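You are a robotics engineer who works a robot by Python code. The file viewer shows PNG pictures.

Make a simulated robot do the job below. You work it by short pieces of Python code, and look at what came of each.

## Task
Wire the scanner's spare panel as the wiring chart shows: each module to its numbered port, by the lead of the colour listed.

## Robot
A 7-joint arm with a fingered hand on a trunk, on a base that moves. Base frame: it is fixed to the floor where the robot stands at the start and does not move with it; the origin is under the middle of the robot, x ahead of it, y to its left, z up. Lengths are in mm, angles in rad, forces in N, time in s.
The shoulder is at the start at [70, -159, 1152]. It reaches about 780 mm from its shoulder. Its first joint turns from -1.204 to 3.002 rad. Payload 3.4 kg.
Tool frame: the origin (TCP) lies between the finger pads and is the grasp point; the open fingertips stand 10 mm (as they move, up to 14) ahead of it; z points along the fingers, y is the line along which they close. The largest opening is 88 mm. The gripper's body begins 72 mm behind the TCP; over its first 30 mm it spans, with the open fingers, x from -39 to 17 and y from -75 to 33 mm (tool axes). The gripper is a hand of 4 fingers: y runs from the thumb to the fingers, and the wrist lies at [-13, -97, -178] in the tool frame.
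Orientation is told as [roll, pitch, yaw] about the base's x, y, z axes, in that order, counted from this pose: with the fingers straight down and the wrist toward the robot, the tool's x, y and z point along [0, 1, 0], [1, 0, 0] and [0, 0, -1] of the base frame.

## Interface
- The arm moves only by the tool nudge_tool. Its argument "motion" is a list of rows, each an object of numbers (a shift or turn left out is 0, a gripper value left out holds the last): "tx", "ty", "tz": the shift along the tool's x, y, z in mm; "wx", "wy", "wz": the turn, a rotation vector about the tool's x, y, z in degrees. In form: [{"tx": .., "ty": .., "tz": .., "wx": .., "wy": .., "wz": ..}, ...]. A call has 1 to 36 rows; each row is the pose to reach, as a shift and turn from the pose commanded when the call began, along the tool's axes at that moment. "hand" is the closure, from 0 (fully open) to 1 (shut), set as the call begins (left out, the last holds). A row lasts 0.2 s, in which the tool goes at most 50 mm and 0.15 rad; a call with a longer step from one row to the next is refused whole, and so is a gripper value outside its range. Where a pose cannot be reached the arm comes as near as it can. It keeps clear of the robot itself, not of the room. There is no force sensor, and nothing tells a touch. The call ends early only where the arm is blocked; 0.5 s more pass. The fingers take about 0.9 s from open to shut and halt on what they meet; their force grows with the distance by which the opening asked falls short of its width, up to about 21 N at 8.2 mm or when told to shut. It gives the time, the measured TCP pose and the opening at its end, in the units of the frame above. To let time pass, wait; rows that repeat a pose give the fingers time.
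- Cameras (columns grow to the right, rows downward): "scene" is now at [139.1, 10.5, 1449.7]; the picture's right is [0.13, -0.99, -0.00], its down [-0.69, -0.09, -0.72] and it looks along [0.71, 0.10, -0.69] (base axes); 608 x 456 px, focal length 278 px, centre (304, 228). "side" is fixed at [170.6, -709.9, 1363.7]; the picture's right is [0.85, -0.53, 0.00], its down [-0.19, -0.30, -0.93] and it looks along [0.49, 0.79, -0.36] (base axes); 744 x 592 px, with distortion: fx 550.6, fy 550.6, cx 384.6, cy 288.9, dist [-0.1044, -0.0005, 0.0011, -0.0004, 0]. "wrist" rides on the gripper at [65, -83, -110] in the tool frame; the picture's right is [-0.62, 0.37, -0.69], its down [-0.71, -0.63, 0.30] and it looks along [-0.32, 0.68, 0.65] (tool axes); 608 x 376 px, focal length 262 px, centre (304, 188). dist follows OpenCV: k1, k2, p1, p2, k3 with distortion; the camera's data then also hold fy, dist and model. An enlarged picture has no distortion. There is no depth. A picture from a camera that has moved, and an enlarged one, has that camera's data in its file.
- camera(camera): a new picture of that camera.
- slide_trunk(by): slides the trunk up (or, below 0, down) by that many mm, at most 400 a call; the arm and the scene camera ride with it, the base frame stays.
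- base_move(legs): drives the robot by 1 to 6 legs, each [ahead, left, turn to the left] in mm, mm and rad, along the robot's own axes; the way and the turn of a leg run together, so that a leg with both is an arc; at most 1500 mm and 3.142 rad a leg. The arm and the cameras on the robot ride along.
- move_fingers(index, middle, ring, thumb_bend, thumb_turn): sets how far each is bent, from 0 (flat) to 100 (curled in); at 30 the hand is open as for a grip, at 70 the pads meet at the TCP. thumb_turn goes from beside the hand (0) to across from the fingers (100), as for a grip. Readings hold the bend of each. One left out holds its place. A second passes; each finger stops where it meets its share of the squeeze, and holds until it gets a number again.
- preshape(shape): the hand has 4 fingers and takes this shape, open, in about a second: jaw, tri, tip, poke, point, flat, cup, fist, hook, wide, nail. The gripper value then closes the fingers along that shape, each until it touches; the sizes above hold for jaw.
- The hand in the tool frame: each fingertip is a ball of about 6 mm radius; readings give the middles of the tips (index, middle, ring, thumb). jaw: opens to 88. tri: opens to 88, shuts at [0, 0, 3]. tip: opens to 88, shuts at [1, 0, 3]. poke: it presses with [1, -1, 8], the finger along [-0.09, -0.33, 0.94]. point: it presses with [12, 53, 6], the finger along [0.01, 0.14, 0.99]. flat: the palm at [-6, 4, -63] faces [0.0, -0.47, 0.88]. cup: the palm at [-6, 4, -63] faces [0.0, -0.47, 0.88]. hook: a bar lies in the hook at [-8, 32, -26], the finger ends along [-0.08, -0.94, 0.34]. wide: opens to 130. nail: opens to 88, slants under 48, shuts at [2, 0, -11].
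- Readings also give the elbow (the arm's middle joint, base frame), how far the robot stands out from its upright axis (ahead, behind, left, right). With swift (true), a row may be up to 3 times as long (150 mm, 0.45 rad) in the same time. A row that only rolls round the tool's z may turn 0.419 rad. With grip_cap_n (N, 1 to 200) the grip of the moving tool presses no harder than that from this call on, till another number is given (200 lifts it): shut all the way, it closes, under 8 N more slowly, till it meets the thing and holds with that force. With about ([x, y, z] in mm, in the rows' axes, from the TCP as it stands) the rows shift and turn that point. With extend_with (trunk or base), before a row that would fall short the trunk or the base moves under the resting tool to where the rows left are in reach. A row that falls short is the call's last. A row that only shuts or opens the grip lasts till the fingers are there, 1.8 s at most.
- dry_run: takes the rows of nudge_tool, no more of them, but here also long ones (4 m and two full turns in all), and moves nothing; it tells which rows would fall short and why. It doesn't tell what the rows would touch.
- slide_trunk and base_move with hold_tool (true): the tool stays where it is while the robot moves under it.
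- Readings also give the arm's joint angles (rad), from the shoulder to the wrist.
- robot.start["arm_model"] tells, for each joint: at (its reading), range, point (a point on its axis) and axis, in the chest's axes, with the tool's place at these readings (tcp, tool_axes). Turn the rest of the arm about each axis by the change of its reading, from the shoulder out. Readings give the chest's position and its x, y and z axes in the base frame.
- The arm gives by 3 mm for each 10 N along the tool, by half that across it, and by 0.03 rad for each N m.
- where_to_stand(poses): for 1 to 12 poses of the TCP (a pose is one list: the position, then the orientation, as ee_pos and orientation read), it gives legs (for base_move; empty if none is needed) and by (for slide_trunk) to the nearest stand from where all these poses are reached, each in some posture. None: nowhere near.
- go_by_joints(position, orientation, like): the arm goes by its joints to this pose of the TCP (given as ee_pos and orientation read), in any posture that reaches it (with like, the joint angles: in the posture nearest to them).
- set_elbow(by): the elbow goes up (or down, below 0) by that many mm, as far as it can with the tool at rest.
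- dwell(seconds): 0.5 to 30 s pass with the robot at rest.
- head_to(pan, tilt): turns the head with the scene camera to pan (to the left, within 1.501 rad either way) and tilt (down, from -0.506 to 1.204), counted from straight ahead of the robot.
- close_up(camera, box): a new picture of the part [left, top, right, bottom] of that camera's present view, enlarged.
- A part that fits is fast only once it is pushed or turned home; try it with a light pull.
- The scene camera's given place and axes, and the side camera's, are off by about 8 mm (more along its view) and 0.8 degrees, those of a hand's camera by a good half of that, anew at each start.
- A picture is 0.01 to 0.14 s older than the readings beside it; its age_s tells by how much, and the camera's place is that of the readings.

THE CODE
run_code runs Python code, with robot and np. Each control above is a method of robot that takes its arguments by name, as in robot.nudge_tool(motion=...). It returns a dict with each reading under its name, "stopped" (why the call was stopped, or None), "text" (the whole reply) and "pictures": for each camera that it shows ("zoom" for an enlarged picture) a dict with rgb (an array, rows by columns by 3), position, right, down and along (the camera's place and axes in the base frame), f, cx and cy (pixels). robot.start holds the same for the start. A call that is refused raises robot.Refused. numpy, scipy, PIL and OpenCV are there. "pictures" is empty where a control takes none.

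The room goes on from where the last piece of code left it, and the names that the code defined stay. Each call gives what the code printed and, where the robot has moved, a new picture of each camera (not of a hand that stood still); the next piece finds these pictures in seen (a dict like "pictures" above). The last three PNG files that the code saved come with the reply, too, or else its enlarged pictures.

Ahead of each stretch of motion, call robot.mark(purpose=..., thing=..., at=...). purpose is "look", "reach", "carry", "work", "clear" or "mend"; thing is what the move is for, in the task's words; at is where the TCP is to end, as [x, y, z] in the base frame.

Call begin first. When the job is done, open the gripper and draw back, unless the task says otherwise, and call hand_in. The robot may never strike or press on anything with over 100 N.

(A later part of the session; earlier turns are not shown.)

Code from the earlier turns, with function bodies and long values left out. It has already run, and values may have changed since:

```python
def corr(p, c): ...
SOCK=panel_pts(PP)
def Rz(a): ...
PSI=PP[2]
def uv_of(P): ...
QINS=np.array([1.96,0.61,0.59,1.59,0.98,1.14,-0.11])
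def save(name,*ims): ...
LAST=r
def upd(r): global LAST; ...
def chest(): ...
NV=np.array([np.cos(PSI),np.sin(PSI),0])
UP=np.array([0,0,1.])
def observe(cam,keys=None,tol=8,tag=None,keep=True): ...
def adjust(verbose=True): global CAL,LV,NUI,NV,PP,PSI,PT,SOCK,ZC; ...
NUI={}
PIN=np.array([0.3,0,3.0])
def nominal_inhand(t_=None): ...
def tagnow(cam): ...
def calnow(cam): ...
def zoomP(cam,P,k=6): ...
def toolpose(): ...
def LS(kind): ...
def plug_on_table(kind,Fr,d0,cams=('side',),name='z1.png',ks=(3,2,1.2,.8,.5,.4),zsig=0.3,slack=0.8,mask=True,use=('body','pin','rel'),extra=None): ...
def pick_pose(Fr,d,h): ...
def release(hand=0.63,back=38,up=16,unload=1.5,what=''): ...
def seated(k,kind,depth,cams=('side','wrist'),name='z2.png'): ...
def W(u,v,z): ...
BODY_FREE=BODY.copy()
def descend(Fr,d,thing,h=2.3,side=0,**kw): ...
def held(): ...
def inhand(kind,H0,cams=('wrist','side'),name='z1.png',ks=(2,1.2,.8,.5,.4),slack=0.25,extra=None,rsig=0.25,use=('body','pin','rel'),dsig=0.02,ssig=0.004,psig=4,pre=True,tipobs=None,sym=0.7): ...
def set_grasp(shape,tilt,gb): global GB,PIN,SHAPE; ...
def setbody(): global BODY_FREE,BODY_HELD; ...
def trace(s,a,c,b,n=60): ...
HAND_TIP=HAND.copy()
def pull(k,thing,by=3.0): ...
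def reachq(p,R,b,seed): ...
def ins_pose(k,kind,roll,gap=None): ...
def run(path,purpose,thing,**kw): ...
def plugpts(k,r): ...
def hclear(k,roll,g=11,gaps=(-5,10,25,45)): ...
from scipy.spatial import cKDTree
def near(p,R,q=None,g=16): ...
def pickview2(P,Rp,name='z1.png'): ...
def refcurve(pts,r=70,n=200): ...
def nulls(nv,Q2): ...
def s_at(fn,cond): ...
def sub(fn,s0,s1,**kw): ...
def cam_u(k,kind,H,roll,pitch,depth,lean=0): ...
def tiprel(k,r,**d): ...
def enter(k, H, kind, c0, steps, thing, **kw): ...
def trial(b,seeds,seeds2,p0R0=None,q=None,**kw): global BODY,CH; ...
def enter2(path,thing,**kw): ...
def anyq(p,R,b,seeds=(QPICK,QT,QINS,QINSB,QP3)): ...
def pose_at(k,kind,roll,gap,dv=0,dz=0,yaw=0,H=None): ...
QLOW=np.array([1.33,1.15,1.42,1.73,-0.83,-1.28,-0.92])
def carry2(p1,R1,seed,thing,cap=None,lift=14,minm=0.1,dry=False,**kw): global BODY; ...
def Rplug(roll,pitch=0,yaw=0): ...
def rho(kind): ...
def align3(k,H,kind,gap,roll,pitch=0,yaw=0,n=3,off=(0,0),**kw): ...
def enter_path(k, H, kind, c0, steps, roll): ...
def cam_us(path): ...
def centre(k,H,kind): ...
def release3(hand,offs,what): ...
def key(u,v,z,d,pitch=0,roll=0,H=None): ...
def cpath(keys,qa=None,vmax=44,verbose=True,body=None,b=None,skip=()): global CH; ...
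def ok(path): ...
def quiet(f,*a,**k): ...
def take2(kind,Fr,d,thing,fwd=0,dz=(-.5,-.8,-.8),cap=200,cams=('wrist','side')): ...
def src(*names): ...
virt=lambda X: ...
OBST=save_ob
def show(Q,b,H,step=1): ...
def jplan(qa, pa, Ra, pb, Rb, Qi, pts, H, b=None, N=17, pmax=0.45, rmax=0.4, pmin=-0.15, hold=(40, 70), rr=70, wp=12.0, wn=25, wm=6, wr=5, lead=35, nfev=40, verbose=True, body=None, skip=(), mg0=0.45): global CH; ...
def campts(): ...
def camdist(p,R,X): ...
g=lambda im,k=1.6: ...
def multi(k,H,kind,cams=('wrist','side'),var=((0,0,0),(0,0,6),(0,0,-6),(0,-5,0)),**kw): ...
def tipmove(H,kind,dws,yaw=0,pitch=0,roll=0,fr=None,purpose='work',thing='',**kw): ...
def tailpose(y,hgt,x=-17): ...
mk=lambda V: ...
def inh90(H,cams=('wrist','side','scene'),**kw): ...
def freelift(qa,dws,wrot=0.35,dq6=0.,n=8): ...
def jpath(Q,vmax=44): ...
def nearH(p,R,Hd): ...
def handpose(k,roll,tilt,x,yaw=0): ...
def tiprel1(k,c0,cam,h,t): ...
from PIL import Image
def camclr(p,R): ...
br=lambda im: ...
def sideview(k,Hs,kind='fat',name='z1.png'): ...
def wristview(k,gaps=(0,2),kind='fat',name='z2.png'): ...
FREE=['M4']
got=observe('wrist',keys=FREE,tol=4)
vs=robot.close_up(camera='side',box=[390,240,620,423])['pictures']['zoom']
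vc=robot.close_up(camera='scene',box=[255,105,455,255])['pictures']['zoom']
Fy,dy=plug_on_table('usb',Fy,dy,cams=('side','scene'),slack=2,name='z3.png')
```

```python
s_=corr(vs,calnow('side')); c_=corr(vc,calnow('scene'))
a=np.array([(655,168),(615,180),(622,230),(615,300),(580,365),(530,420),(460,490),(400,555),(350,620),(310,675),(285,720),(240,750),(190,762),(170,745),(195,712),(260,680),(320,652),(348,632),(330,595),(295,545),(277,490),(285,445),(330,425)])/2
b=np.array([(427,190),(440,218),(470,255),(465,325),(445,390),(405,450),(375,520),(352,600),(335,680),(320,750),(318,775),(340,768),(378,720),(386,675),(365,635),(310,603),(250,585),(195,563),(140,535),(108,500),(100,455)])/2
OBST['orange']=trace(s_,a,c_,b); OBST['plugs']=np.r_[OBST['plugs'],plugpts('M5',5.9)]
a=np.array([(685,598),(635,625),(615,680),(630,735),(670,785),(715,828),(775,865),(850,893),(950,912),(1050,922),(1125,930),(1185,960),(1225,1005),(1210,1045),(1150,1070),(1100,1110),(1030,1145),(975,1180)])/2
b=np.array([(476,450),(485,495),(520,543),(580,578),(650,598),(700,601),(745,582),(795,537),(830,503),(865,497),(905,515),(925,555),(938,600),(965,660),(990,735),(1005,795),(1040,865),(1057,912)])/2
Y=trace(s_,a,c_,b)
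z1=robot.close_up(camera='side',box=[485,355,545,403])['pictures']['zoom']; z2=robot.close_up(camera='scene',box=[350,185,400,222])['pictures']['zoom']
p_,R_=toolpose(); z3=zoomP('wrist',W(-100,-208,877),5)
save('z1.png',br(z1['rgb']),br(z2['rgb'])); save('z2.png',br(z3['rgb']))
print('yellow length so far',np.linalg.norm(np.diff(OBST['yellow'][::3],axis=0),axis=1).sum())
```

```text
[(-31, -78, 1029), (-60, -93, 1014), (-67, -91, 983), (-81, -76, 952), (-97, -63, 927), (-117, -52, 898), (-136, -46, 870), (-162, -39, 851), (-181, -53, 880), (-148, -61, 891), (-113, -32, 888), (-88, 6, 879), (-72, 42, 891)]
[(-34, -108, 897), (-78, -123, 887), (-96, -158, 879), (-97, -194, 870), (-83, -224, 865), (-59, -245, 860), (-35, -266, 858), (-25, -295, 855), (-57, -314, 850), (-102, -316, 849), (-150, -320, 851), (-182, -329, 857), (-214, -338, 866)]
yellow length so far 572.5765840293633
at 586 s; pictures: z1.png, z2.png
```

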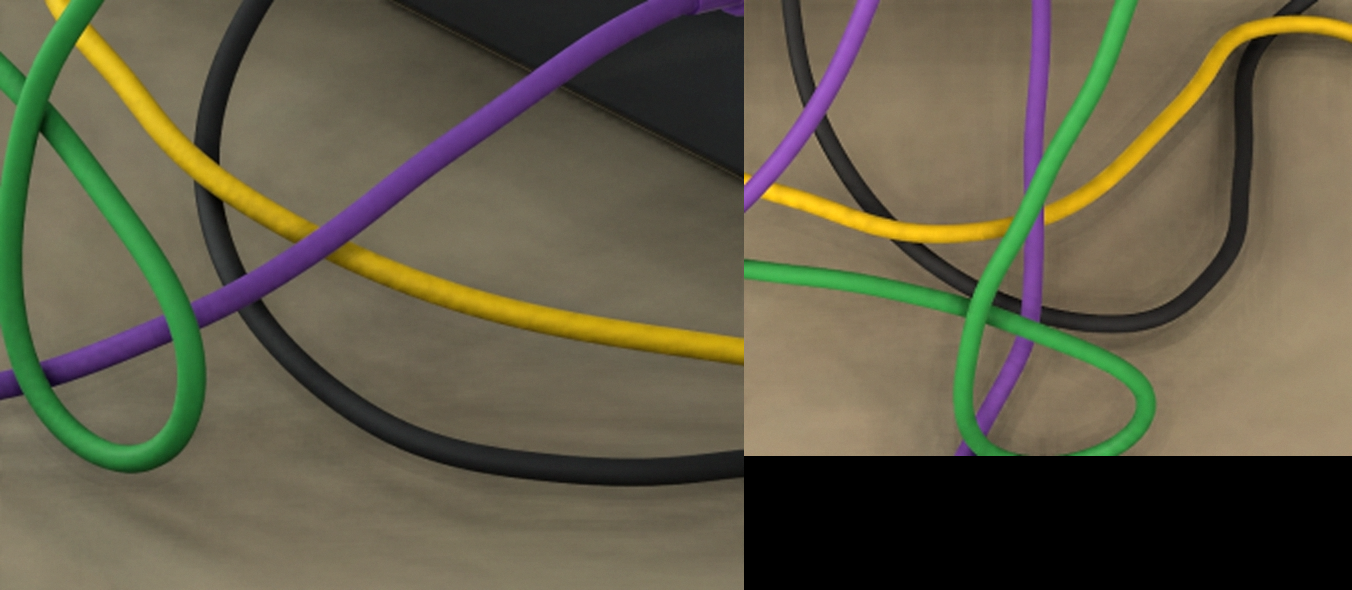

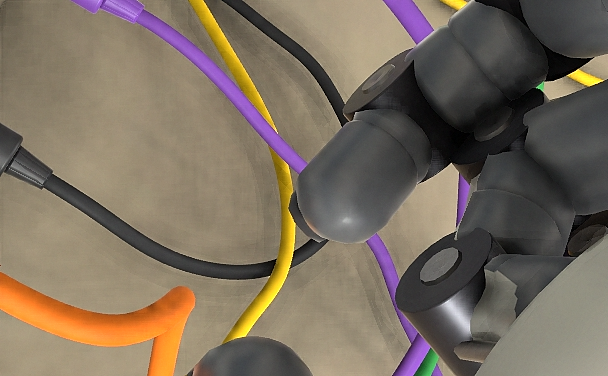

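```python
pa,Ra=toolpose(); qa=np.array(LAST['joint angles'])
Gd=np.array([[x,y,z] for x in np.linspace(-39,20,7) for y in np.linspace(-57,55,12) for z in (-60,-30,-10,8)]); X=pa+Gd@Ra.T
for n,O in OBST.items():
    d=cKDTree(O).query(X)[0]; i=d.argmin()
    if d[i]<30: print(n,d[i].round(),Gd[i].round())
print('u max',((X-SOCK['P5'])@NV).max())
set_grasp('tip',38,19); setbody(); HAND=HAND_TIP; Hn=nominal_inhand()
pb,Rb=pick_pose(Fy,dy,26); m,qb=reachq(pb,Rb,chest(),QLOW); print(m,qb.round(2),near(*pick_pose(Fy,dy,2),q=qb))
Qi=[qa,[2.6,1.0,0.55,2.0,1.3,1.2,-0.6],[2.6,1.8,0.5,2.2,0.7,0.4,-1.4],[1.8,1.95,1.0,2.0,0.1,-0.6,-1.3],qb]
path=jplan(qa,pa,Ra,pb,Rb,Qi,[W(-150,-130,1085),W(-260,-280,1020)],Hn,body=BODY_FREE,wp=40,lead=55,pmax=1.4,pmin=-1.4,rmax=1.1,hold=(30,50)); resA=(path,jplan.Q.copy())
Qi=[qa,[2.0,1.1,0.9,1.9,1.0,1.3,-0.4],[1.7,1.8,1.1,2.0,0.2,0.3,-0.6],[1.5,1.9,1.2,1.7,-0.3,-0.9,-1.0],qb]
path=jplan(qa,pa,Ra,pb,Rb,Qi,[W(-150,-130,1085),W(-260,-280,1020)],Hn,body=BODY_FREE,wp=40,lead=55,pmax=1.4,pmin=-1.4,rmax=1.1,hold=(30,50)); resB=(path,jplan.Q.copy())
```

```text
plugs 24.0 [20. -6.  8.]
purple 24.0 [20. 55.  8.]
orange 13.0 [0. 4. 8.]
u max -37.1500546665228
0.3328379940903248 [ 1.39  1.62  1.25  1.25 -0.69 -1.67 -1.39] {'yellow': (2, (-24, -3, -33, 9)), 'arm': 72}
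rows 32 cost 15.4 len 442 q end [ 1.49  1.62  1.16  1.25 -0.7  -1.68 -1.39] em [ 1.43  1.62  1.22  1.25 -0.69 -1.68 -1.39] margin 0.30 sv 0.19 head 200 panel 51 lead 6
   0 [-65. -85.] 1049.0 d 359 pitch -16 roll 8 [ 2.32  0.64  0.62  1.47  1.69  1.54 -0.37] head 200 lead 6
   3 [-84. -96.] 1056.0 d 16 pitch -13 roll 24 [ 2.51  0.97  0.62  1.73  1.6   1.35 -0.53] head 225 lead 26
   6 [-87. -96.] 1056.0 d 31 pitch 4 roll 32 [ 2.64  1.35  0.58  1.95  1.34  1.1  -0.67] head 245 lead 28
   9 [-86. -98.] 1057.0 d 42 pitch 24 roll 24 [ 2.66  1.73  0.56  2.09  0.98  0.83 -0.84] head 241 lead 27
   12 [ -98. -108.] 1062.0 d 60 pitch 42 roll 7 [ 2.58  2.02  0.58  2.12  0.74  0.42 -1.07] head 222 lead 21
   15 [-135. -129.] 1072.0 d 90 pitch 47 roll -13 [ 2.3   2.09  0.71  2.08  0.66 -0.14 -1.26] head 218 lead 43
   18 [-192. -190.] 1054.0 d 115 pitch 34 roll -30 [ 1.88  2.1   0.97  1.9   0.33 -0.74 -1.16] head 225 lead 71
   21 [-241. -254.] 1022.0 d 127 pitch 16 roll -32 [ 1.67  2.1   1.18  1.67  0.   -1.17 -1.08] head 228 lead 97
   24 [-268. -290.] 982.0 d 141 pitch 3 roll -22 [ 1.56  1.99  1.28  1.5  -0.28 -1.43 -1.13] head 235 lead 103
   27 [-278. -306.] 930.0 d 160 pitch -2 roll -9 [ 1.49  1.8   1.29  1.38 -0.53 -1.58 -1.25] head 246 lead 63
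   30 [-288. -322.] 886.0 d 175 pitch 0 roll 0 [ 1.43  1.64  1.23  1.27 -0.68 -1.67 -1.38] head 251 lead 17
   31 [-290. -324.] 881.0 d 176 pitch 0 roll 0 [ 1.43  1.62  1.22  1.25 -0.69 -1.68 -1.39] head 252 lead 13
rows 32 cost 15.4 len 442 q end [ 1.49  1.62  1.16  1.25 -0.7  -1.68 -1.39] em [ 1.43  1.62  1.22  1.25 -0.69 -1.68 -1.39] margin 0.30 sv 0.19 head 200 panel 51 lead 6
   0 [-65. -85.] 1049.0 d 359 pitch -16 roll 8 [ 2.32  0.64  0.62  1.47  1.69  1.54 -0.37] head 200 lead 6
   3 [-84. -96.] 1056.0 d 16 pitch -13 roll 24 [ 2.51  0.97  0.62  1.73  1.6   1.35 -0.53] head 225 lead 26
   6 [-87. -96.] 1056.0 d 31 pitch 4 roll 32 [ 2.64  1.35  0.58  1.95  1.34  1.1  -0.67] head 245 lead 28
   9 [-86. -98.] 1057.0 d 42 pitch 24 roll 24 [ 2.66  1.73  0.56  2.09  0.98  0.83 -0.84] head 241 lead 27
   12 [ -98. -108.] 1062.0 d 60 pitch 42 roll 7 [ 2.58  2.02  0.58  2.12  0.74  0.42 -1.07] head 222 lead 21
   15 [-135. -129.] 1072.0 d 90 pitch 47 roll -13 [ 2.3   2.09  0.71  2.08  0.66 -0.14 -1.26] head 218 lead 43
   18 [-192. -190.] 1054.0 d 115 pitch 34 roll -30 [ 1.88  2.1   0.97  1.9   0.33 -0.74 -1.16] head 225 lead 71
   21 [-241. -254.] 1022.0 d 127 pitch 16 roll -32 [ 1.67  2.1   1.18  1.67  0.   -1.17 -1.08] head 228 lead 97
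   24 [-268. -290.] 982.0 d 141 pitch 3 roll -22 [ 1.56  1.99  1.28  1.5  -0.28 -1.43 -1.13] head 235 lead 103
   27 [-278. -306.] 930.0 d 160 pitch -2 roll -9 [ 1.49  1.8   1.29  1.38 -0.53 -1.58 -1.25] head 246 lead 63
   30 [-288. -322.] 886.0 d 175 pitch 0 roll 0 [ 1.43  1.64  1.23  1.27 -0.68 -1.67 -1.38] head 251 lead 17
   31 [-290. -324.] 881.0 d 176 pitch 0 roll 0 [ 1.43  1.62  1.22  1.25 -0.69 -1.68 -1.39] head 252 lead 13
at 586 s; pictures: none, as the robot has not moved
```

```python
path=jplan(qa,pa,Ra,pb,Rb,resA[1],[W(-130,-90,1100),W(-200,-170,1090),W(-275,-295,1000)],Hn,body=BODY_FREE,wp=14,lead=70,pmax=1.4,pmin=-1.4,rmax=1.1,hold=(45,50))
print(ok(path))
```

```text
rows 32 cost 17.2 len 474 q end [ 1.51  1.63  1.14  1.25 -0.7  -1.68 -1.39] em [ 1.46  1.62  1.19  1.25 -0.69 -1.68 -1.39] margin 0.29 sv 0.18 head 200 panel 51 lead 8
   0 [-65. -84.] 1051.0 d 359 pitch -16 roll 8 [ 2.32  0.64  0.63  1.47  1.69  1.54 -0.38] head 200 lead 8
   3 [-91. -88.] 1069.0 d 17 pitch -14 roll 24 [ 2.52  0.95  0.65  1.73  1.64  1.39 -0.55] head 222 lead 38
   6 [-96. -88.] 1073.0 d 33 pitch 3 roll 33 [ 2.65  1.34  0.62  1.95  1.41  1.14 -0.71] head 243 lead 45
   9 [-96. -88.] 1074.0 d 44 pitch 24 roll 25 [ 2.67  1.71  0.6   2.11  1.06  0.86 -0.87] head 240 lead 45
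   12 [-105.  -90.] 1080.0 d 61 pitch 42 roll 7 [ 2.61  1.99  0.58  2.15  0.79  0.45 -1.07] head 223 lead 45
   15 [-137. -104.] 1094.0 d 93 pitch 50 roll -13 [ 2.4   2.07  0.65  2.11  0.7  -0.09 -1.27] head 217 lead 61
   18 [-194. -167.] 1084.0 d 120 pitch 37 roll -33 [ 1.98  2.1   0.94  1.95  0.38 -0.73 -1.17] head 224 lead 92
   21 [-243. -242.] 1038.0 d 129 pitch 18 roll -34 [ 1.73  2.11  1.16  1.71  0.01 -1.17 -1.07] head 226 lead 105
   24 [-273. -292.] 990.0 d 141 pitch 3 roll -23 [ 1.61  2.03  1.28  1.52 -0.29 -1.44 -1.11] head 233 lead 113
   27 [-283. -311.] 933.0 d 160 pitch -2 roll -9 [ 1.53  1.84  1.27  1.39 -0.54 -1.59 -1.24] head 244 lead 64
   30 [-289. -322.] 886.0 d 175 pitch 0 roll 0 [ 1.47  1.64  1.2   1.27 -0.68 -1.67 -1.37] head 251 lead 17
   31 [-290. -324.] 881.0 d 176 pitch 0 roll 0 [ 1.46  1.62  1.19  1.25 -0.69 -1.68 -1.39] head 252 lead 13
True
at 586 s; pictures: scene, wrist, side
```

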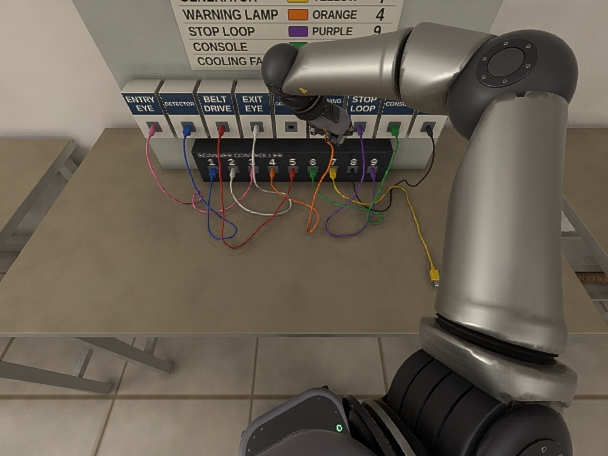

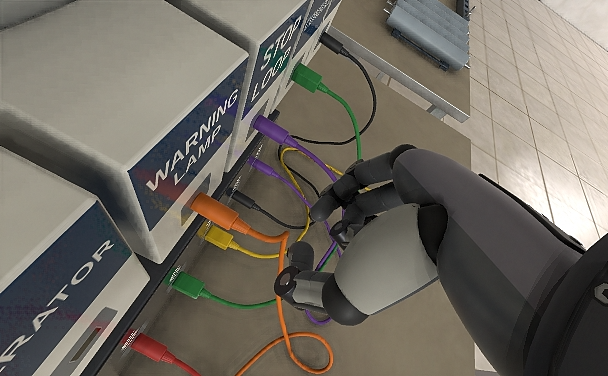

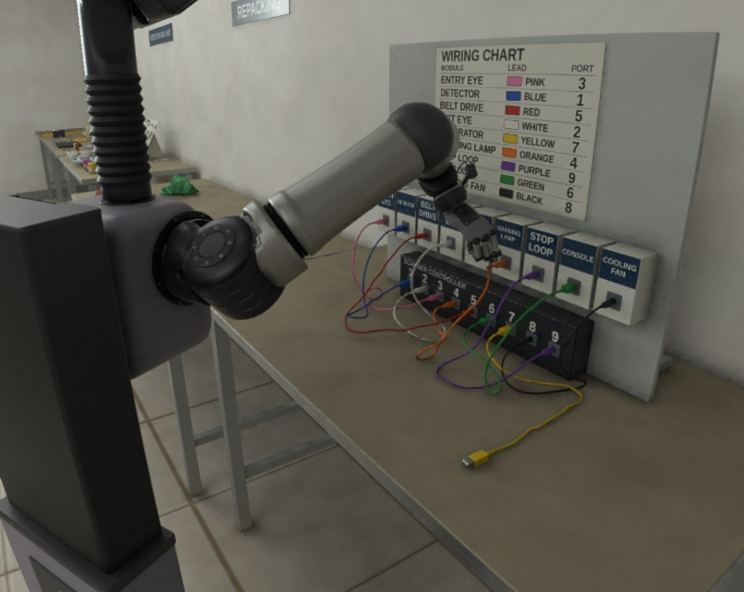

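```python
robot.mark(purpose='reach',thing='yellow lead, free plug',at=pb.tolist())
upd(robot.preshape(shape='tip'))
run(path,'reach','yellow lead, free plug',hand=0.72,grip_cap_n=200)
F2,d2=plug_on_table('usb',Fy,dy,cams=('wrist','side','scene'),slack=2)
```

```text
t 594.2 pos [643.2, -241.5, 883.0] ori [0.667, -0.006, 1.585] gap 25.0 q [1.539, 1.625, 1.121, 1.258, -0.696, -1.682, -1.379] elbow [494.2, -336.0, 1140.3] chest [211.7, 3.9, 1152.3] tips [-0.4, 18.4, 2.7] [0.8, -17.8, 2.0]  ["joints allow a turn about the tool's z of: [2.793, -0.698]"]
   err [ 1.78  1.97 -0.61] [0.34 0.22 0.25]
plug [ 618.82 -243.87  855.53] uv [-310. -323.] deg 180.8 scale 0.007 slack [ 1.04 -0.51 -1.33 -3.18] sd [0.06 0.14 0.25 0.  ] rms 0.65 276
at 594 s; pictures: scene, wrist, side, z1.png
```

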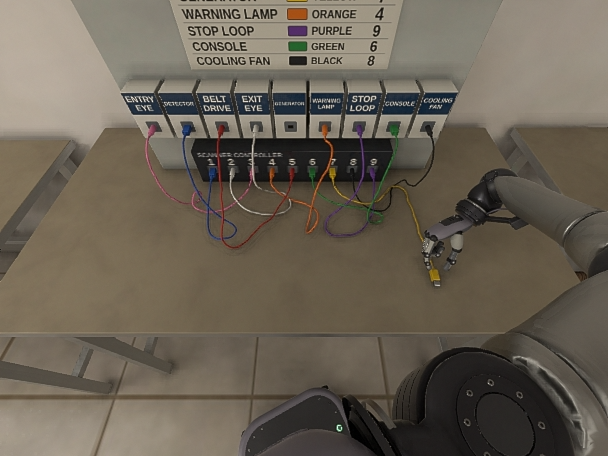

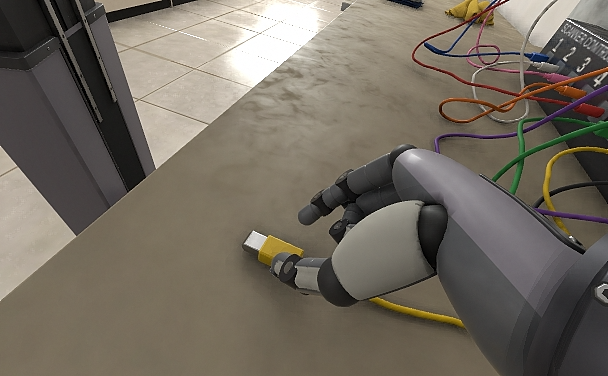

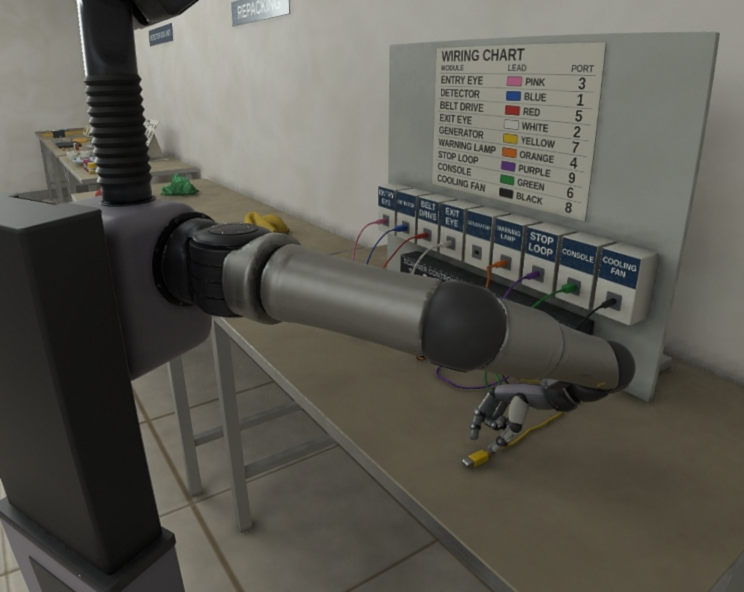

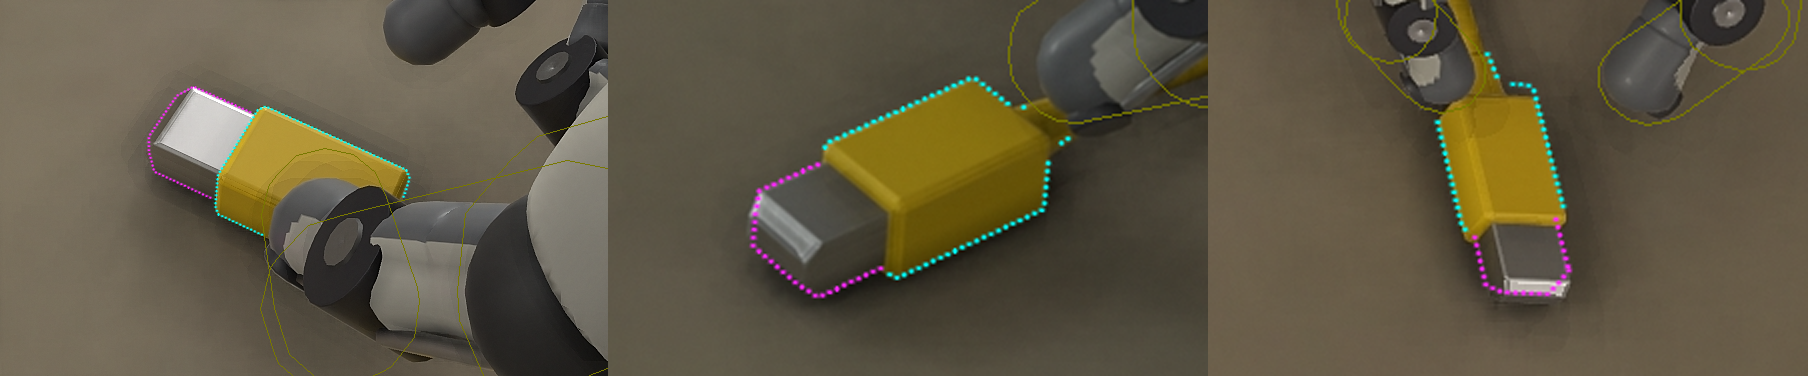

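```python
Fy,dy=F2,d2
descend(Fy,dy,'yellow lead, free plug',h=1.7)
F2,d2=plug_on_table('usb',Fy,dy,cams=('wrist','side'),slack=2,name='z2.png')
mid=pickview2(F2,Rz(d2)); print(mid)
```

```text
t 595.3 pos [643.1, -243.2, 858.2] ori [0.656, 0.001, 1.585] gap 25.6 q [1.501, 1.581, 1.065, 1.218, -0.661, -1.627, -1.445] elbow [504.2, -333.5, 1137.7] chest [211.4, 4.0, 1152.4] tips [-0.4, 18.4, 2.7] [0.5, -18.3, 2.3]  ["joints allow a turn about the tool's z of: [3.142, -0.698]"]
   err [ 3.2   0.39 -1.21] [-0.05 -0.41  0.06]
   cam err [1.23 0.82 0.8 ]
plug [ 619.76 -243.63  855.43] uv [-309. -323.] deg 180.9 scale 0.004 slack [ 0.45 -0.24] sd [0.06 0.15 0.23 0.  ] rms 0.58 203
index,thumb in plug [-20.1 -18.9   2.3] [-19.5  17.8   3.3]
[-19.814  -0.587   2.821]
at 595 s; pictures: scene, wrist, side, z2.png, z1.png
```

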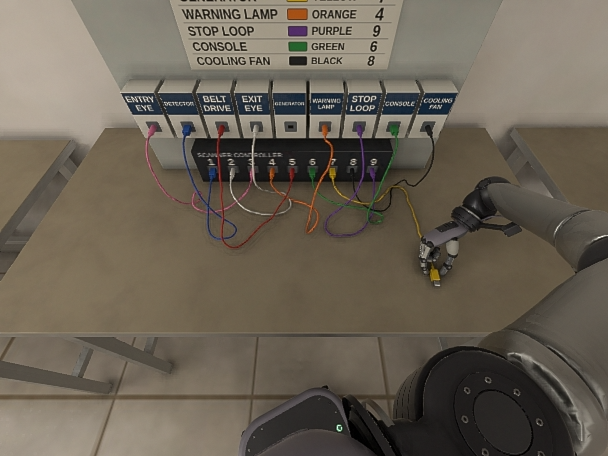

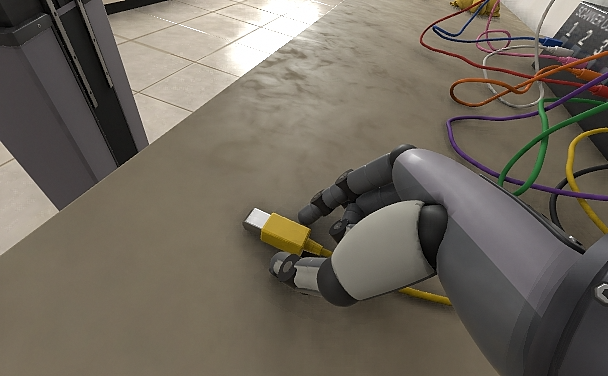

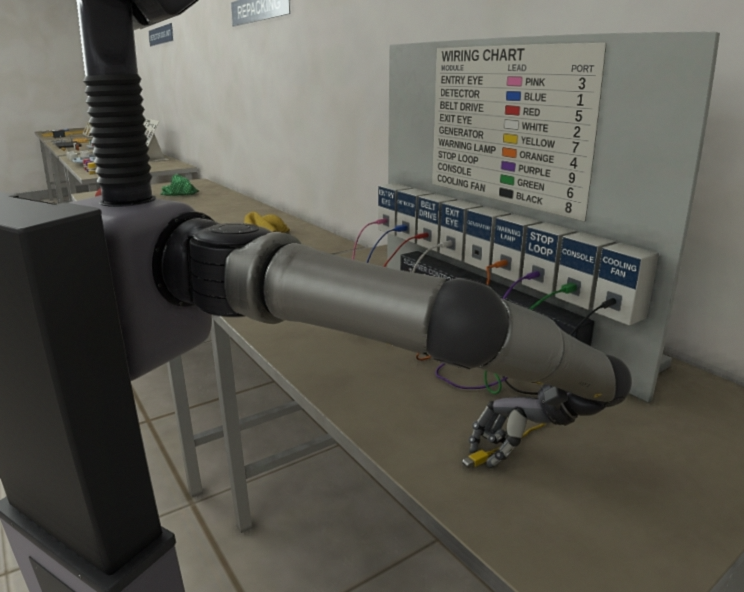

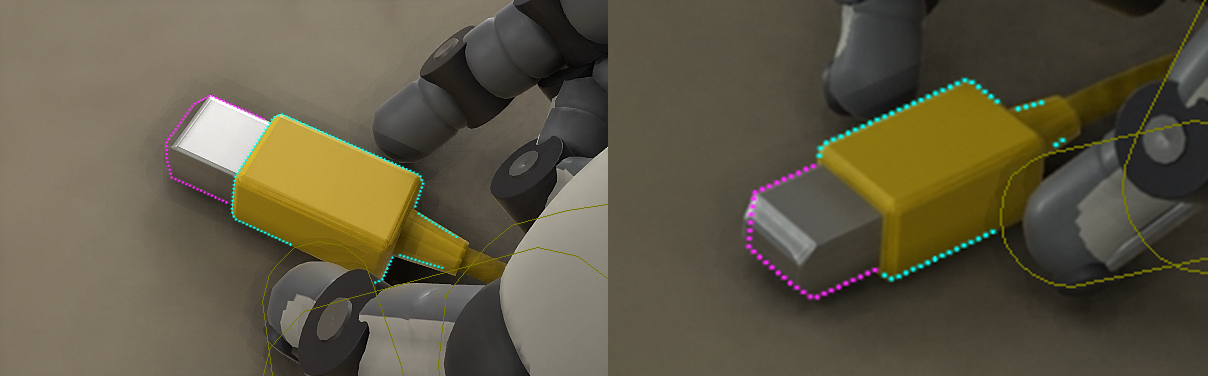

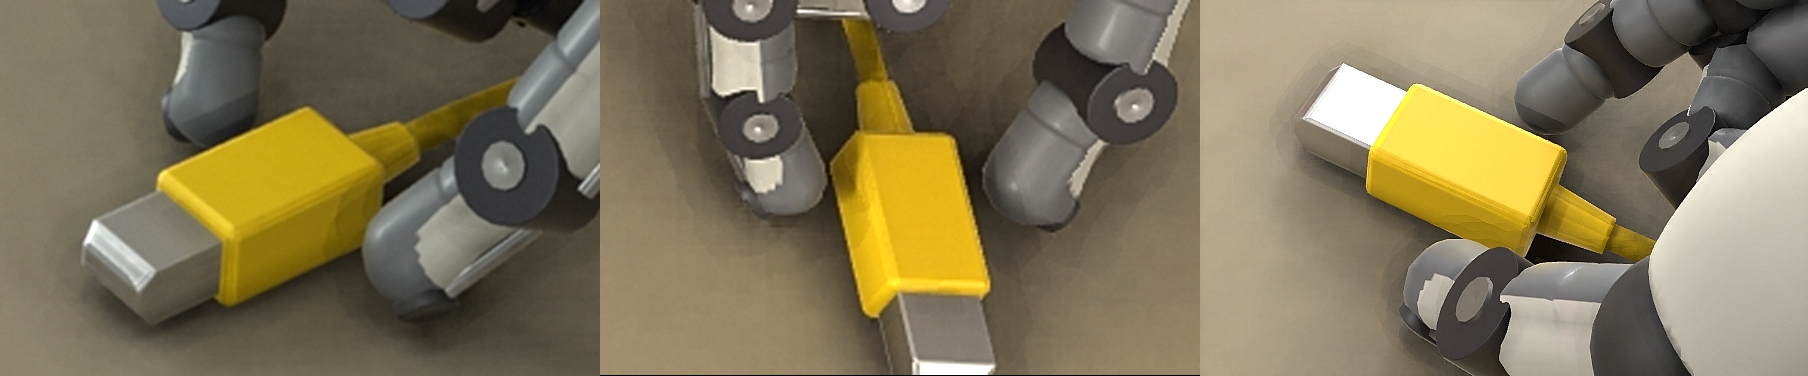

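```python
H=take2('usb',F2,d2,'yellow lead, free plug',fwd=0.8,dz=(-.9,-1.2,-1.2),cap=200,cams=('wrist','side'))
print(held())
```

```text
t 596.6 pos [642.6, -243.3, 857.7] ori [0.656, -0.003, 1.584] gap 10.3 q [1.499, 1.581, 1.063, 1.215, -0.656, -1.627, -1.452] elbow [506.9, -332.2, 1137.6] chest [211.7, 4.0, 1152.5] tips [1.1, 10.4, 3.9] [1.9, -11.7, 1.8]  ["joints allow a turn about the tool's z of: [3.142, -0.698]"]
   err [ 2.27 -0.52 -1.3 ] [ 0.29 -0.03  0.02]
inhand [14.65 -2.53 15.67] roll,pitch,yaw [ 0.7 -0.5  2.8] index,thumb in plug [-18.5 -12.    1.2] [-18.1  10.1   3.1] slack [-1.58 -2.48] sd [0.1  0.15 0.22] [0.9 0.3 0.2] rms 1.00 196 dims [25.74 14.79 11.52 12.91 11.75  8.03]
True
at 597 s; pictures: scene, wrist, side, z3.png
```

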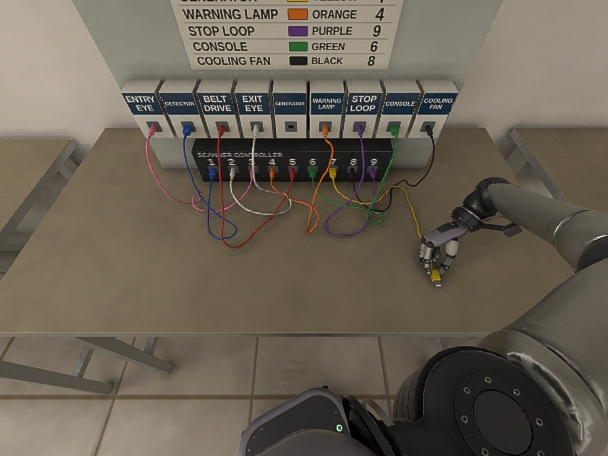

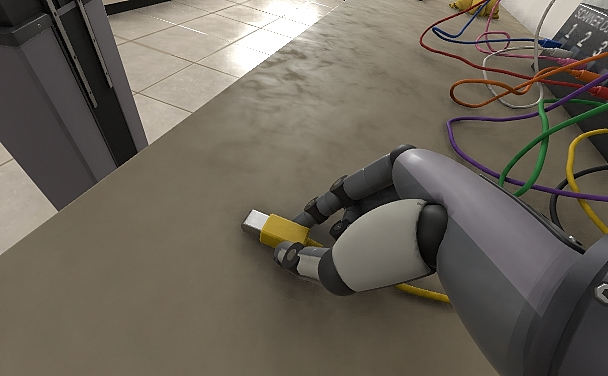

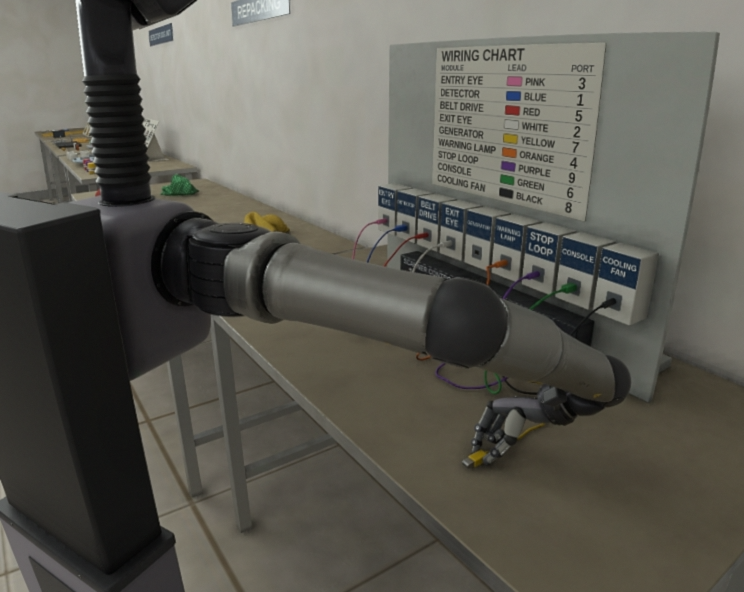

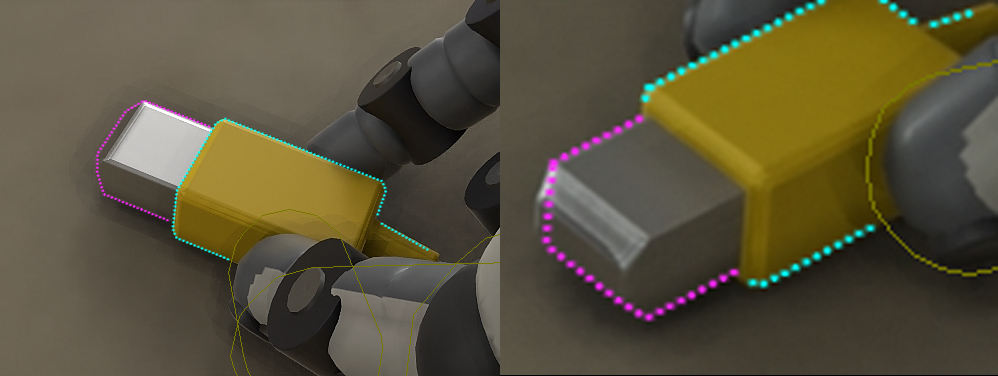

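```python
pa,Ra=toolpose(); qa=np.array(LAST['joint angles']); Hn=nominal_inhand()
Rb=Rplug(0,0,0)@Hn[1].T; pb=SOCK['M4']-NV*(40+LS('usb')+18.3)+UP*2.5-Rb@PIN
m,qb=reachq(pb,Rb,chest(),QINS); print(m,qb.round(2)); print(hclear('M4',0),camclr(*ins_pose('M4','usb',0)))
Oy=OBST.pop('yellow')
pts=[W(-305,-316,895),W(-335,-230,945),W(-305,-90,995),W(-225,10,1040),W(-160,15,1048),W(-120,2,1040)]
Qi=[qa,[1.5,1.75,1.2,1.7,-0.5,-1.2,-1.2],[1.6,1.9,1.0,2.1,0.1,-0.55,-1.4],[2.24,1.9,0.52,2.26,0.64,-0.18,-1.77],[2.66,1.7,0.41,2.25,0.85,0.5,-1.5],[2.65,1.0,0.46,2.1,1.4,1.0,-0.8],qb]
path=jplan(qa,pa,Ra,pb,Rb,Qi,pts,H,N=19,wp=7,lead=60,pmax=.45,rmax=.45,hold=(35,90),nfev=60); resY=(path,jplan.Q.copy(),jplan.fn,jplan.em)
```

```text
0.558639950245406 [ 2.26  0.26  0.52  1.5   1.64  1.45 -0.  ]
{} (45.9, 62.3)
rows 31 cost 28.5 len 577 q end [ 2.19  0.36  0.66  1.5   1.51  1.56 -0.  ] em [ 2.2   0.35  0.65  1.5   1.53  1.55 -0.  ] margin 0.19 sv 0.11 head 173 panel 36 lead 69
   0 [-294. -324.] 861.0 d 178 pitch 0 roll 0 [ 1.51  1.62  1.07  1.24 -0.65 -1.62 -1.44] head 252 lead 84
   3 [-317. -288.] 911.0 d 159 pitch 2 roll -10 [ 1.56  1.91  1.15  1.53 -0.5  -1.5  -1.21] head 240 lead 123
   6 [-329. -200.] 955.0 d 146 pitch 14 roll -22 [ 1.62  2.09  1.06  1.86 -0.22 -1.22 -1.1 ] head 219 lead 136
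   9 [-294.  -84.] 994.0 d 137 pitch 26 roll -29 [ 1.86  2.01  0.79  2.11  0.11 -0.77 -1.21] head 204 lead 112
   12 [-229.   -6.] 1033.0 d 115 pitch 28 roll -22 [ 2.33  1.93  0.51  2.3   0.45 -0.06 -1.36] head 191 lead 113
   15 [-184.    9.] 1044.0 d 93 pitch 22 roll -4 [ 2.5   1.66  0.52  2.32  0.66  0.47 -1.11] head 206 lead 104
   18 [-159.   11.] 1045.0 d 75 pitch 9 roll 10 [ 2.55  1.29  0.59  2.22  1.03  0.8  -0.92] head 212 lead 82
   21 [-160.   11.] 1045.0 d 56 pitch -3 roll 16 [ 2.52  0.98  0.67  2.12  1.33  1.1  -0.67] head 199 lead 77
   24 [-164.   11.] 1045.0 d 33 pitch -9 roll 11 [ 2.46  0.69  0.72  2.02  1.49  1.37 -0.29] head 180 lead 79
   27 [-128.    6.] 1042.0 d 10 pitch -4 roll 2 [ 2.33  0.44  0.69  1.77  1.56  1.55 -0.01] head 173 lead 73
   30 [-71.  -0.] 1034.0 d 2 pitch 0 roll 0 [ 2.2   0.35  0.65  1.5   1.53  1.55 -0.  ] head 176 lead 69
   30 [-71.  -0.] 1034.0 d 2 pitch 0 roll 0 [ 2.2   0.35  0.65  1.5   1.53  1.55 -0.  ] head 176 lead 69
at 597 s; pictures: none, as the robot has not moved
```

```python
fnY=resY[2]; S_=np.linspace(0,1,200); vv=np.array([uv_of(fnY(s)[0]+fnY(s)[1]@PIN)[1] for s in S_]); s1=S_[np.argmax(vv>-60)]; print(s1)
p1=sub(fnY,0,s1)
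if ok(p1):
    run(p1,'carry','yellow lead plug to GENERATOR'); print(held())
vs=robot.close_up(camera='side',box=[370,240,620,439])['pictures']['zoom']
vc=robot.close_up(camera='scene',box=[245,115,455,272])['pictures']['zoom']
save('z1.png',br(vs['rgb']),br(vc['rgb']))
```

```text
0.4170854271356784
t 599.8 pos [636.0, 19.7, 1001.7] ori [1.236, -0.512, 0.479] gap 9.4 q [1.953, 1.951, 0.71, 2.142, 0.218, -0.634, -1.297] elbow [417.6, -366.5, 1103.7] chest [211.8, 5.6, 1154.1] tips [0.6, 9.5, 2.8] [2.5, -11.7, 1.3]  ["joints allow a turn about the tool's z of: [1.571, -1.047]"]
   err [ 0.68  1.83 -2.62] [-0.34  0.27  0.16]
True
at 600 s; pictures: scene, wrist, side, z1.png
```

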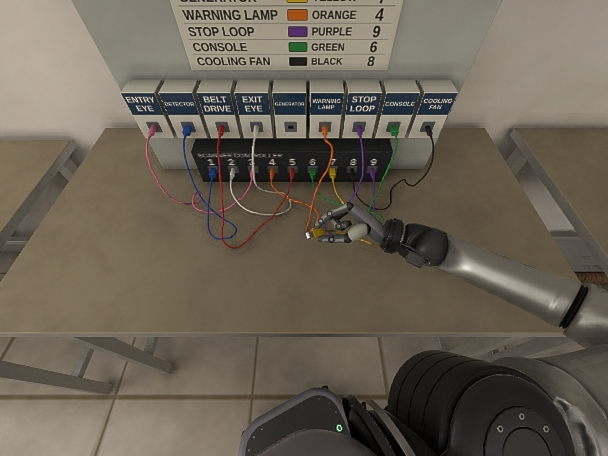

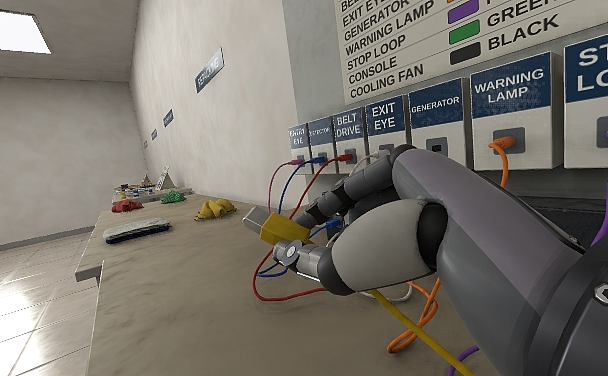

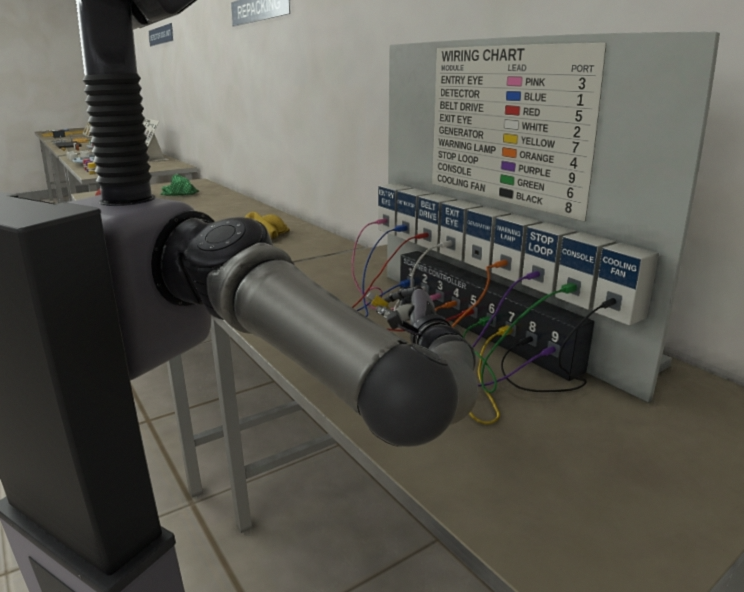

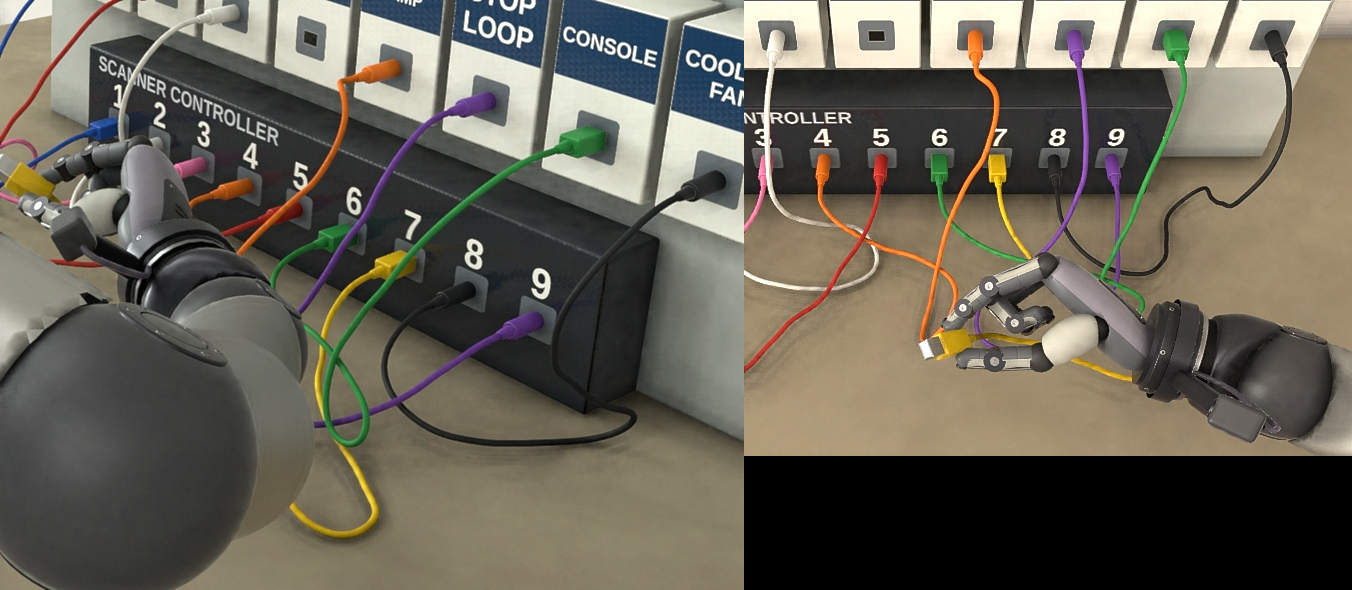

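```python
Hm=inhand('usb',H,cams=('wrist','side'),slack=1,sym=10,name='z3.png')
p2=sub(fnY,s1,1)
if ok(p2):
    run(p2,'carry','yellow lead plug to GENERATOR'); print(held())
    got=observe('wrist',keys=FREE,tol=5)
    if got: adjust(False); print(NUI.get(tagnow('wrist')))
    vs=robot.close_up(camera='side',box=[370,225,620,424])['pictures']['zoom']
    vc=robot.close_up(camera='scene',box=[235,100,445,257])['pictures']['zoom']
    save('z2.png',br(vs['rgb']),br(vc['rgb']))
    H=multi('M4',Hm,'usb')
```

```text
inhand [14.77 -0.36 16.03] roll,pitch,yaw [ 4.5 -1.4 -3.2] index,thumb in plug [-18.7 -10.7   3. ] [-19.3  10.6   3.7] slack [ 0.68 -1.02] sd [0.15 0.24 0.35] [1.4 0.3 0.2] rms 0.53 220 dims [25.78 14.81 11.54 12.94 11.77  8.05]
t 605.5 pos [836.5, 93.9, 1037.6] ori [0.664, -0.002, -1.511] gap 9.3 q [2.241, 0.295, 0.567, 1.501, 1.595, 1.492, -0.003] elbow [581.6, -41.9, 1304.1] chest [212.8, 7.1, 1154.2] tips [-0.3, 10.7, 4.1] [0.9, -10.8, 3.0]  ["joints allow a turn about the tool's z of: [3.142, -5.934]"]
   err [1.38 0.83 1.78] [-0.11 -0.05 -0.15]
True
wrist605.5 saw ['M4']
[ 0.409 -0.272  0.182  0.     0.001  0.   ]
(0, 0, 0) inhand [14.46 -0.8  16.13] roll,pitch,yaw [ 1.6 -4.6  1.3] index,thumb in plug [-19.2 -11.    2.3] [-18.3  10.5   3.2] 0.64 157
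(0, 0, 6) inhand [14.47 -0.81 16.1 ] roll,pitch,yaw [ 1.5 -4.6  1.3] index,thumb in plug [-19.2 -11.    2.2] [-18.3  10.5   3.2] 0.62 157
(0, 0, -6) inhand [14.87  1.96 15.22] roll,pitch,yaw [ 0.7 -7.3 -5.6] index,thumb in plug [-17.8 -10.5   1.9] [-19.4  10.9   3.3] 0.94 152
(0, -5, 0) inhand [14.43 -0.74 16.2 ] roll,pitch,yaw [ 1.4 -4.6  1.3] index,thumb in plug [-19.2 -11.    2.3] [-18.3  10.6   3.3] 0.62 156
inhand [14.46 -0.79 16.13] roll,pitch,yaw [ 1.5 -4.6  1.4] index,thumb in plug [-19.2 -11.    2.2] [-18.3  10.5   3.2] slack [0.27 0.05] sd [0.08 0.12 0.18] [0.7 0.1 0.2] rms 0.59 155 dims [25.94 14.9  11.61 13.03 11.85  8.1 ]
tip from socket (in,left,up) [-39.13   0.85   3.47] face [-52.02   0.62   2.43] yaw left 1.0 pitch up 4.6 roll 1.2
at 606 s; pictures: scene, wrist, side, z2.png, z1.png, z3.png
```

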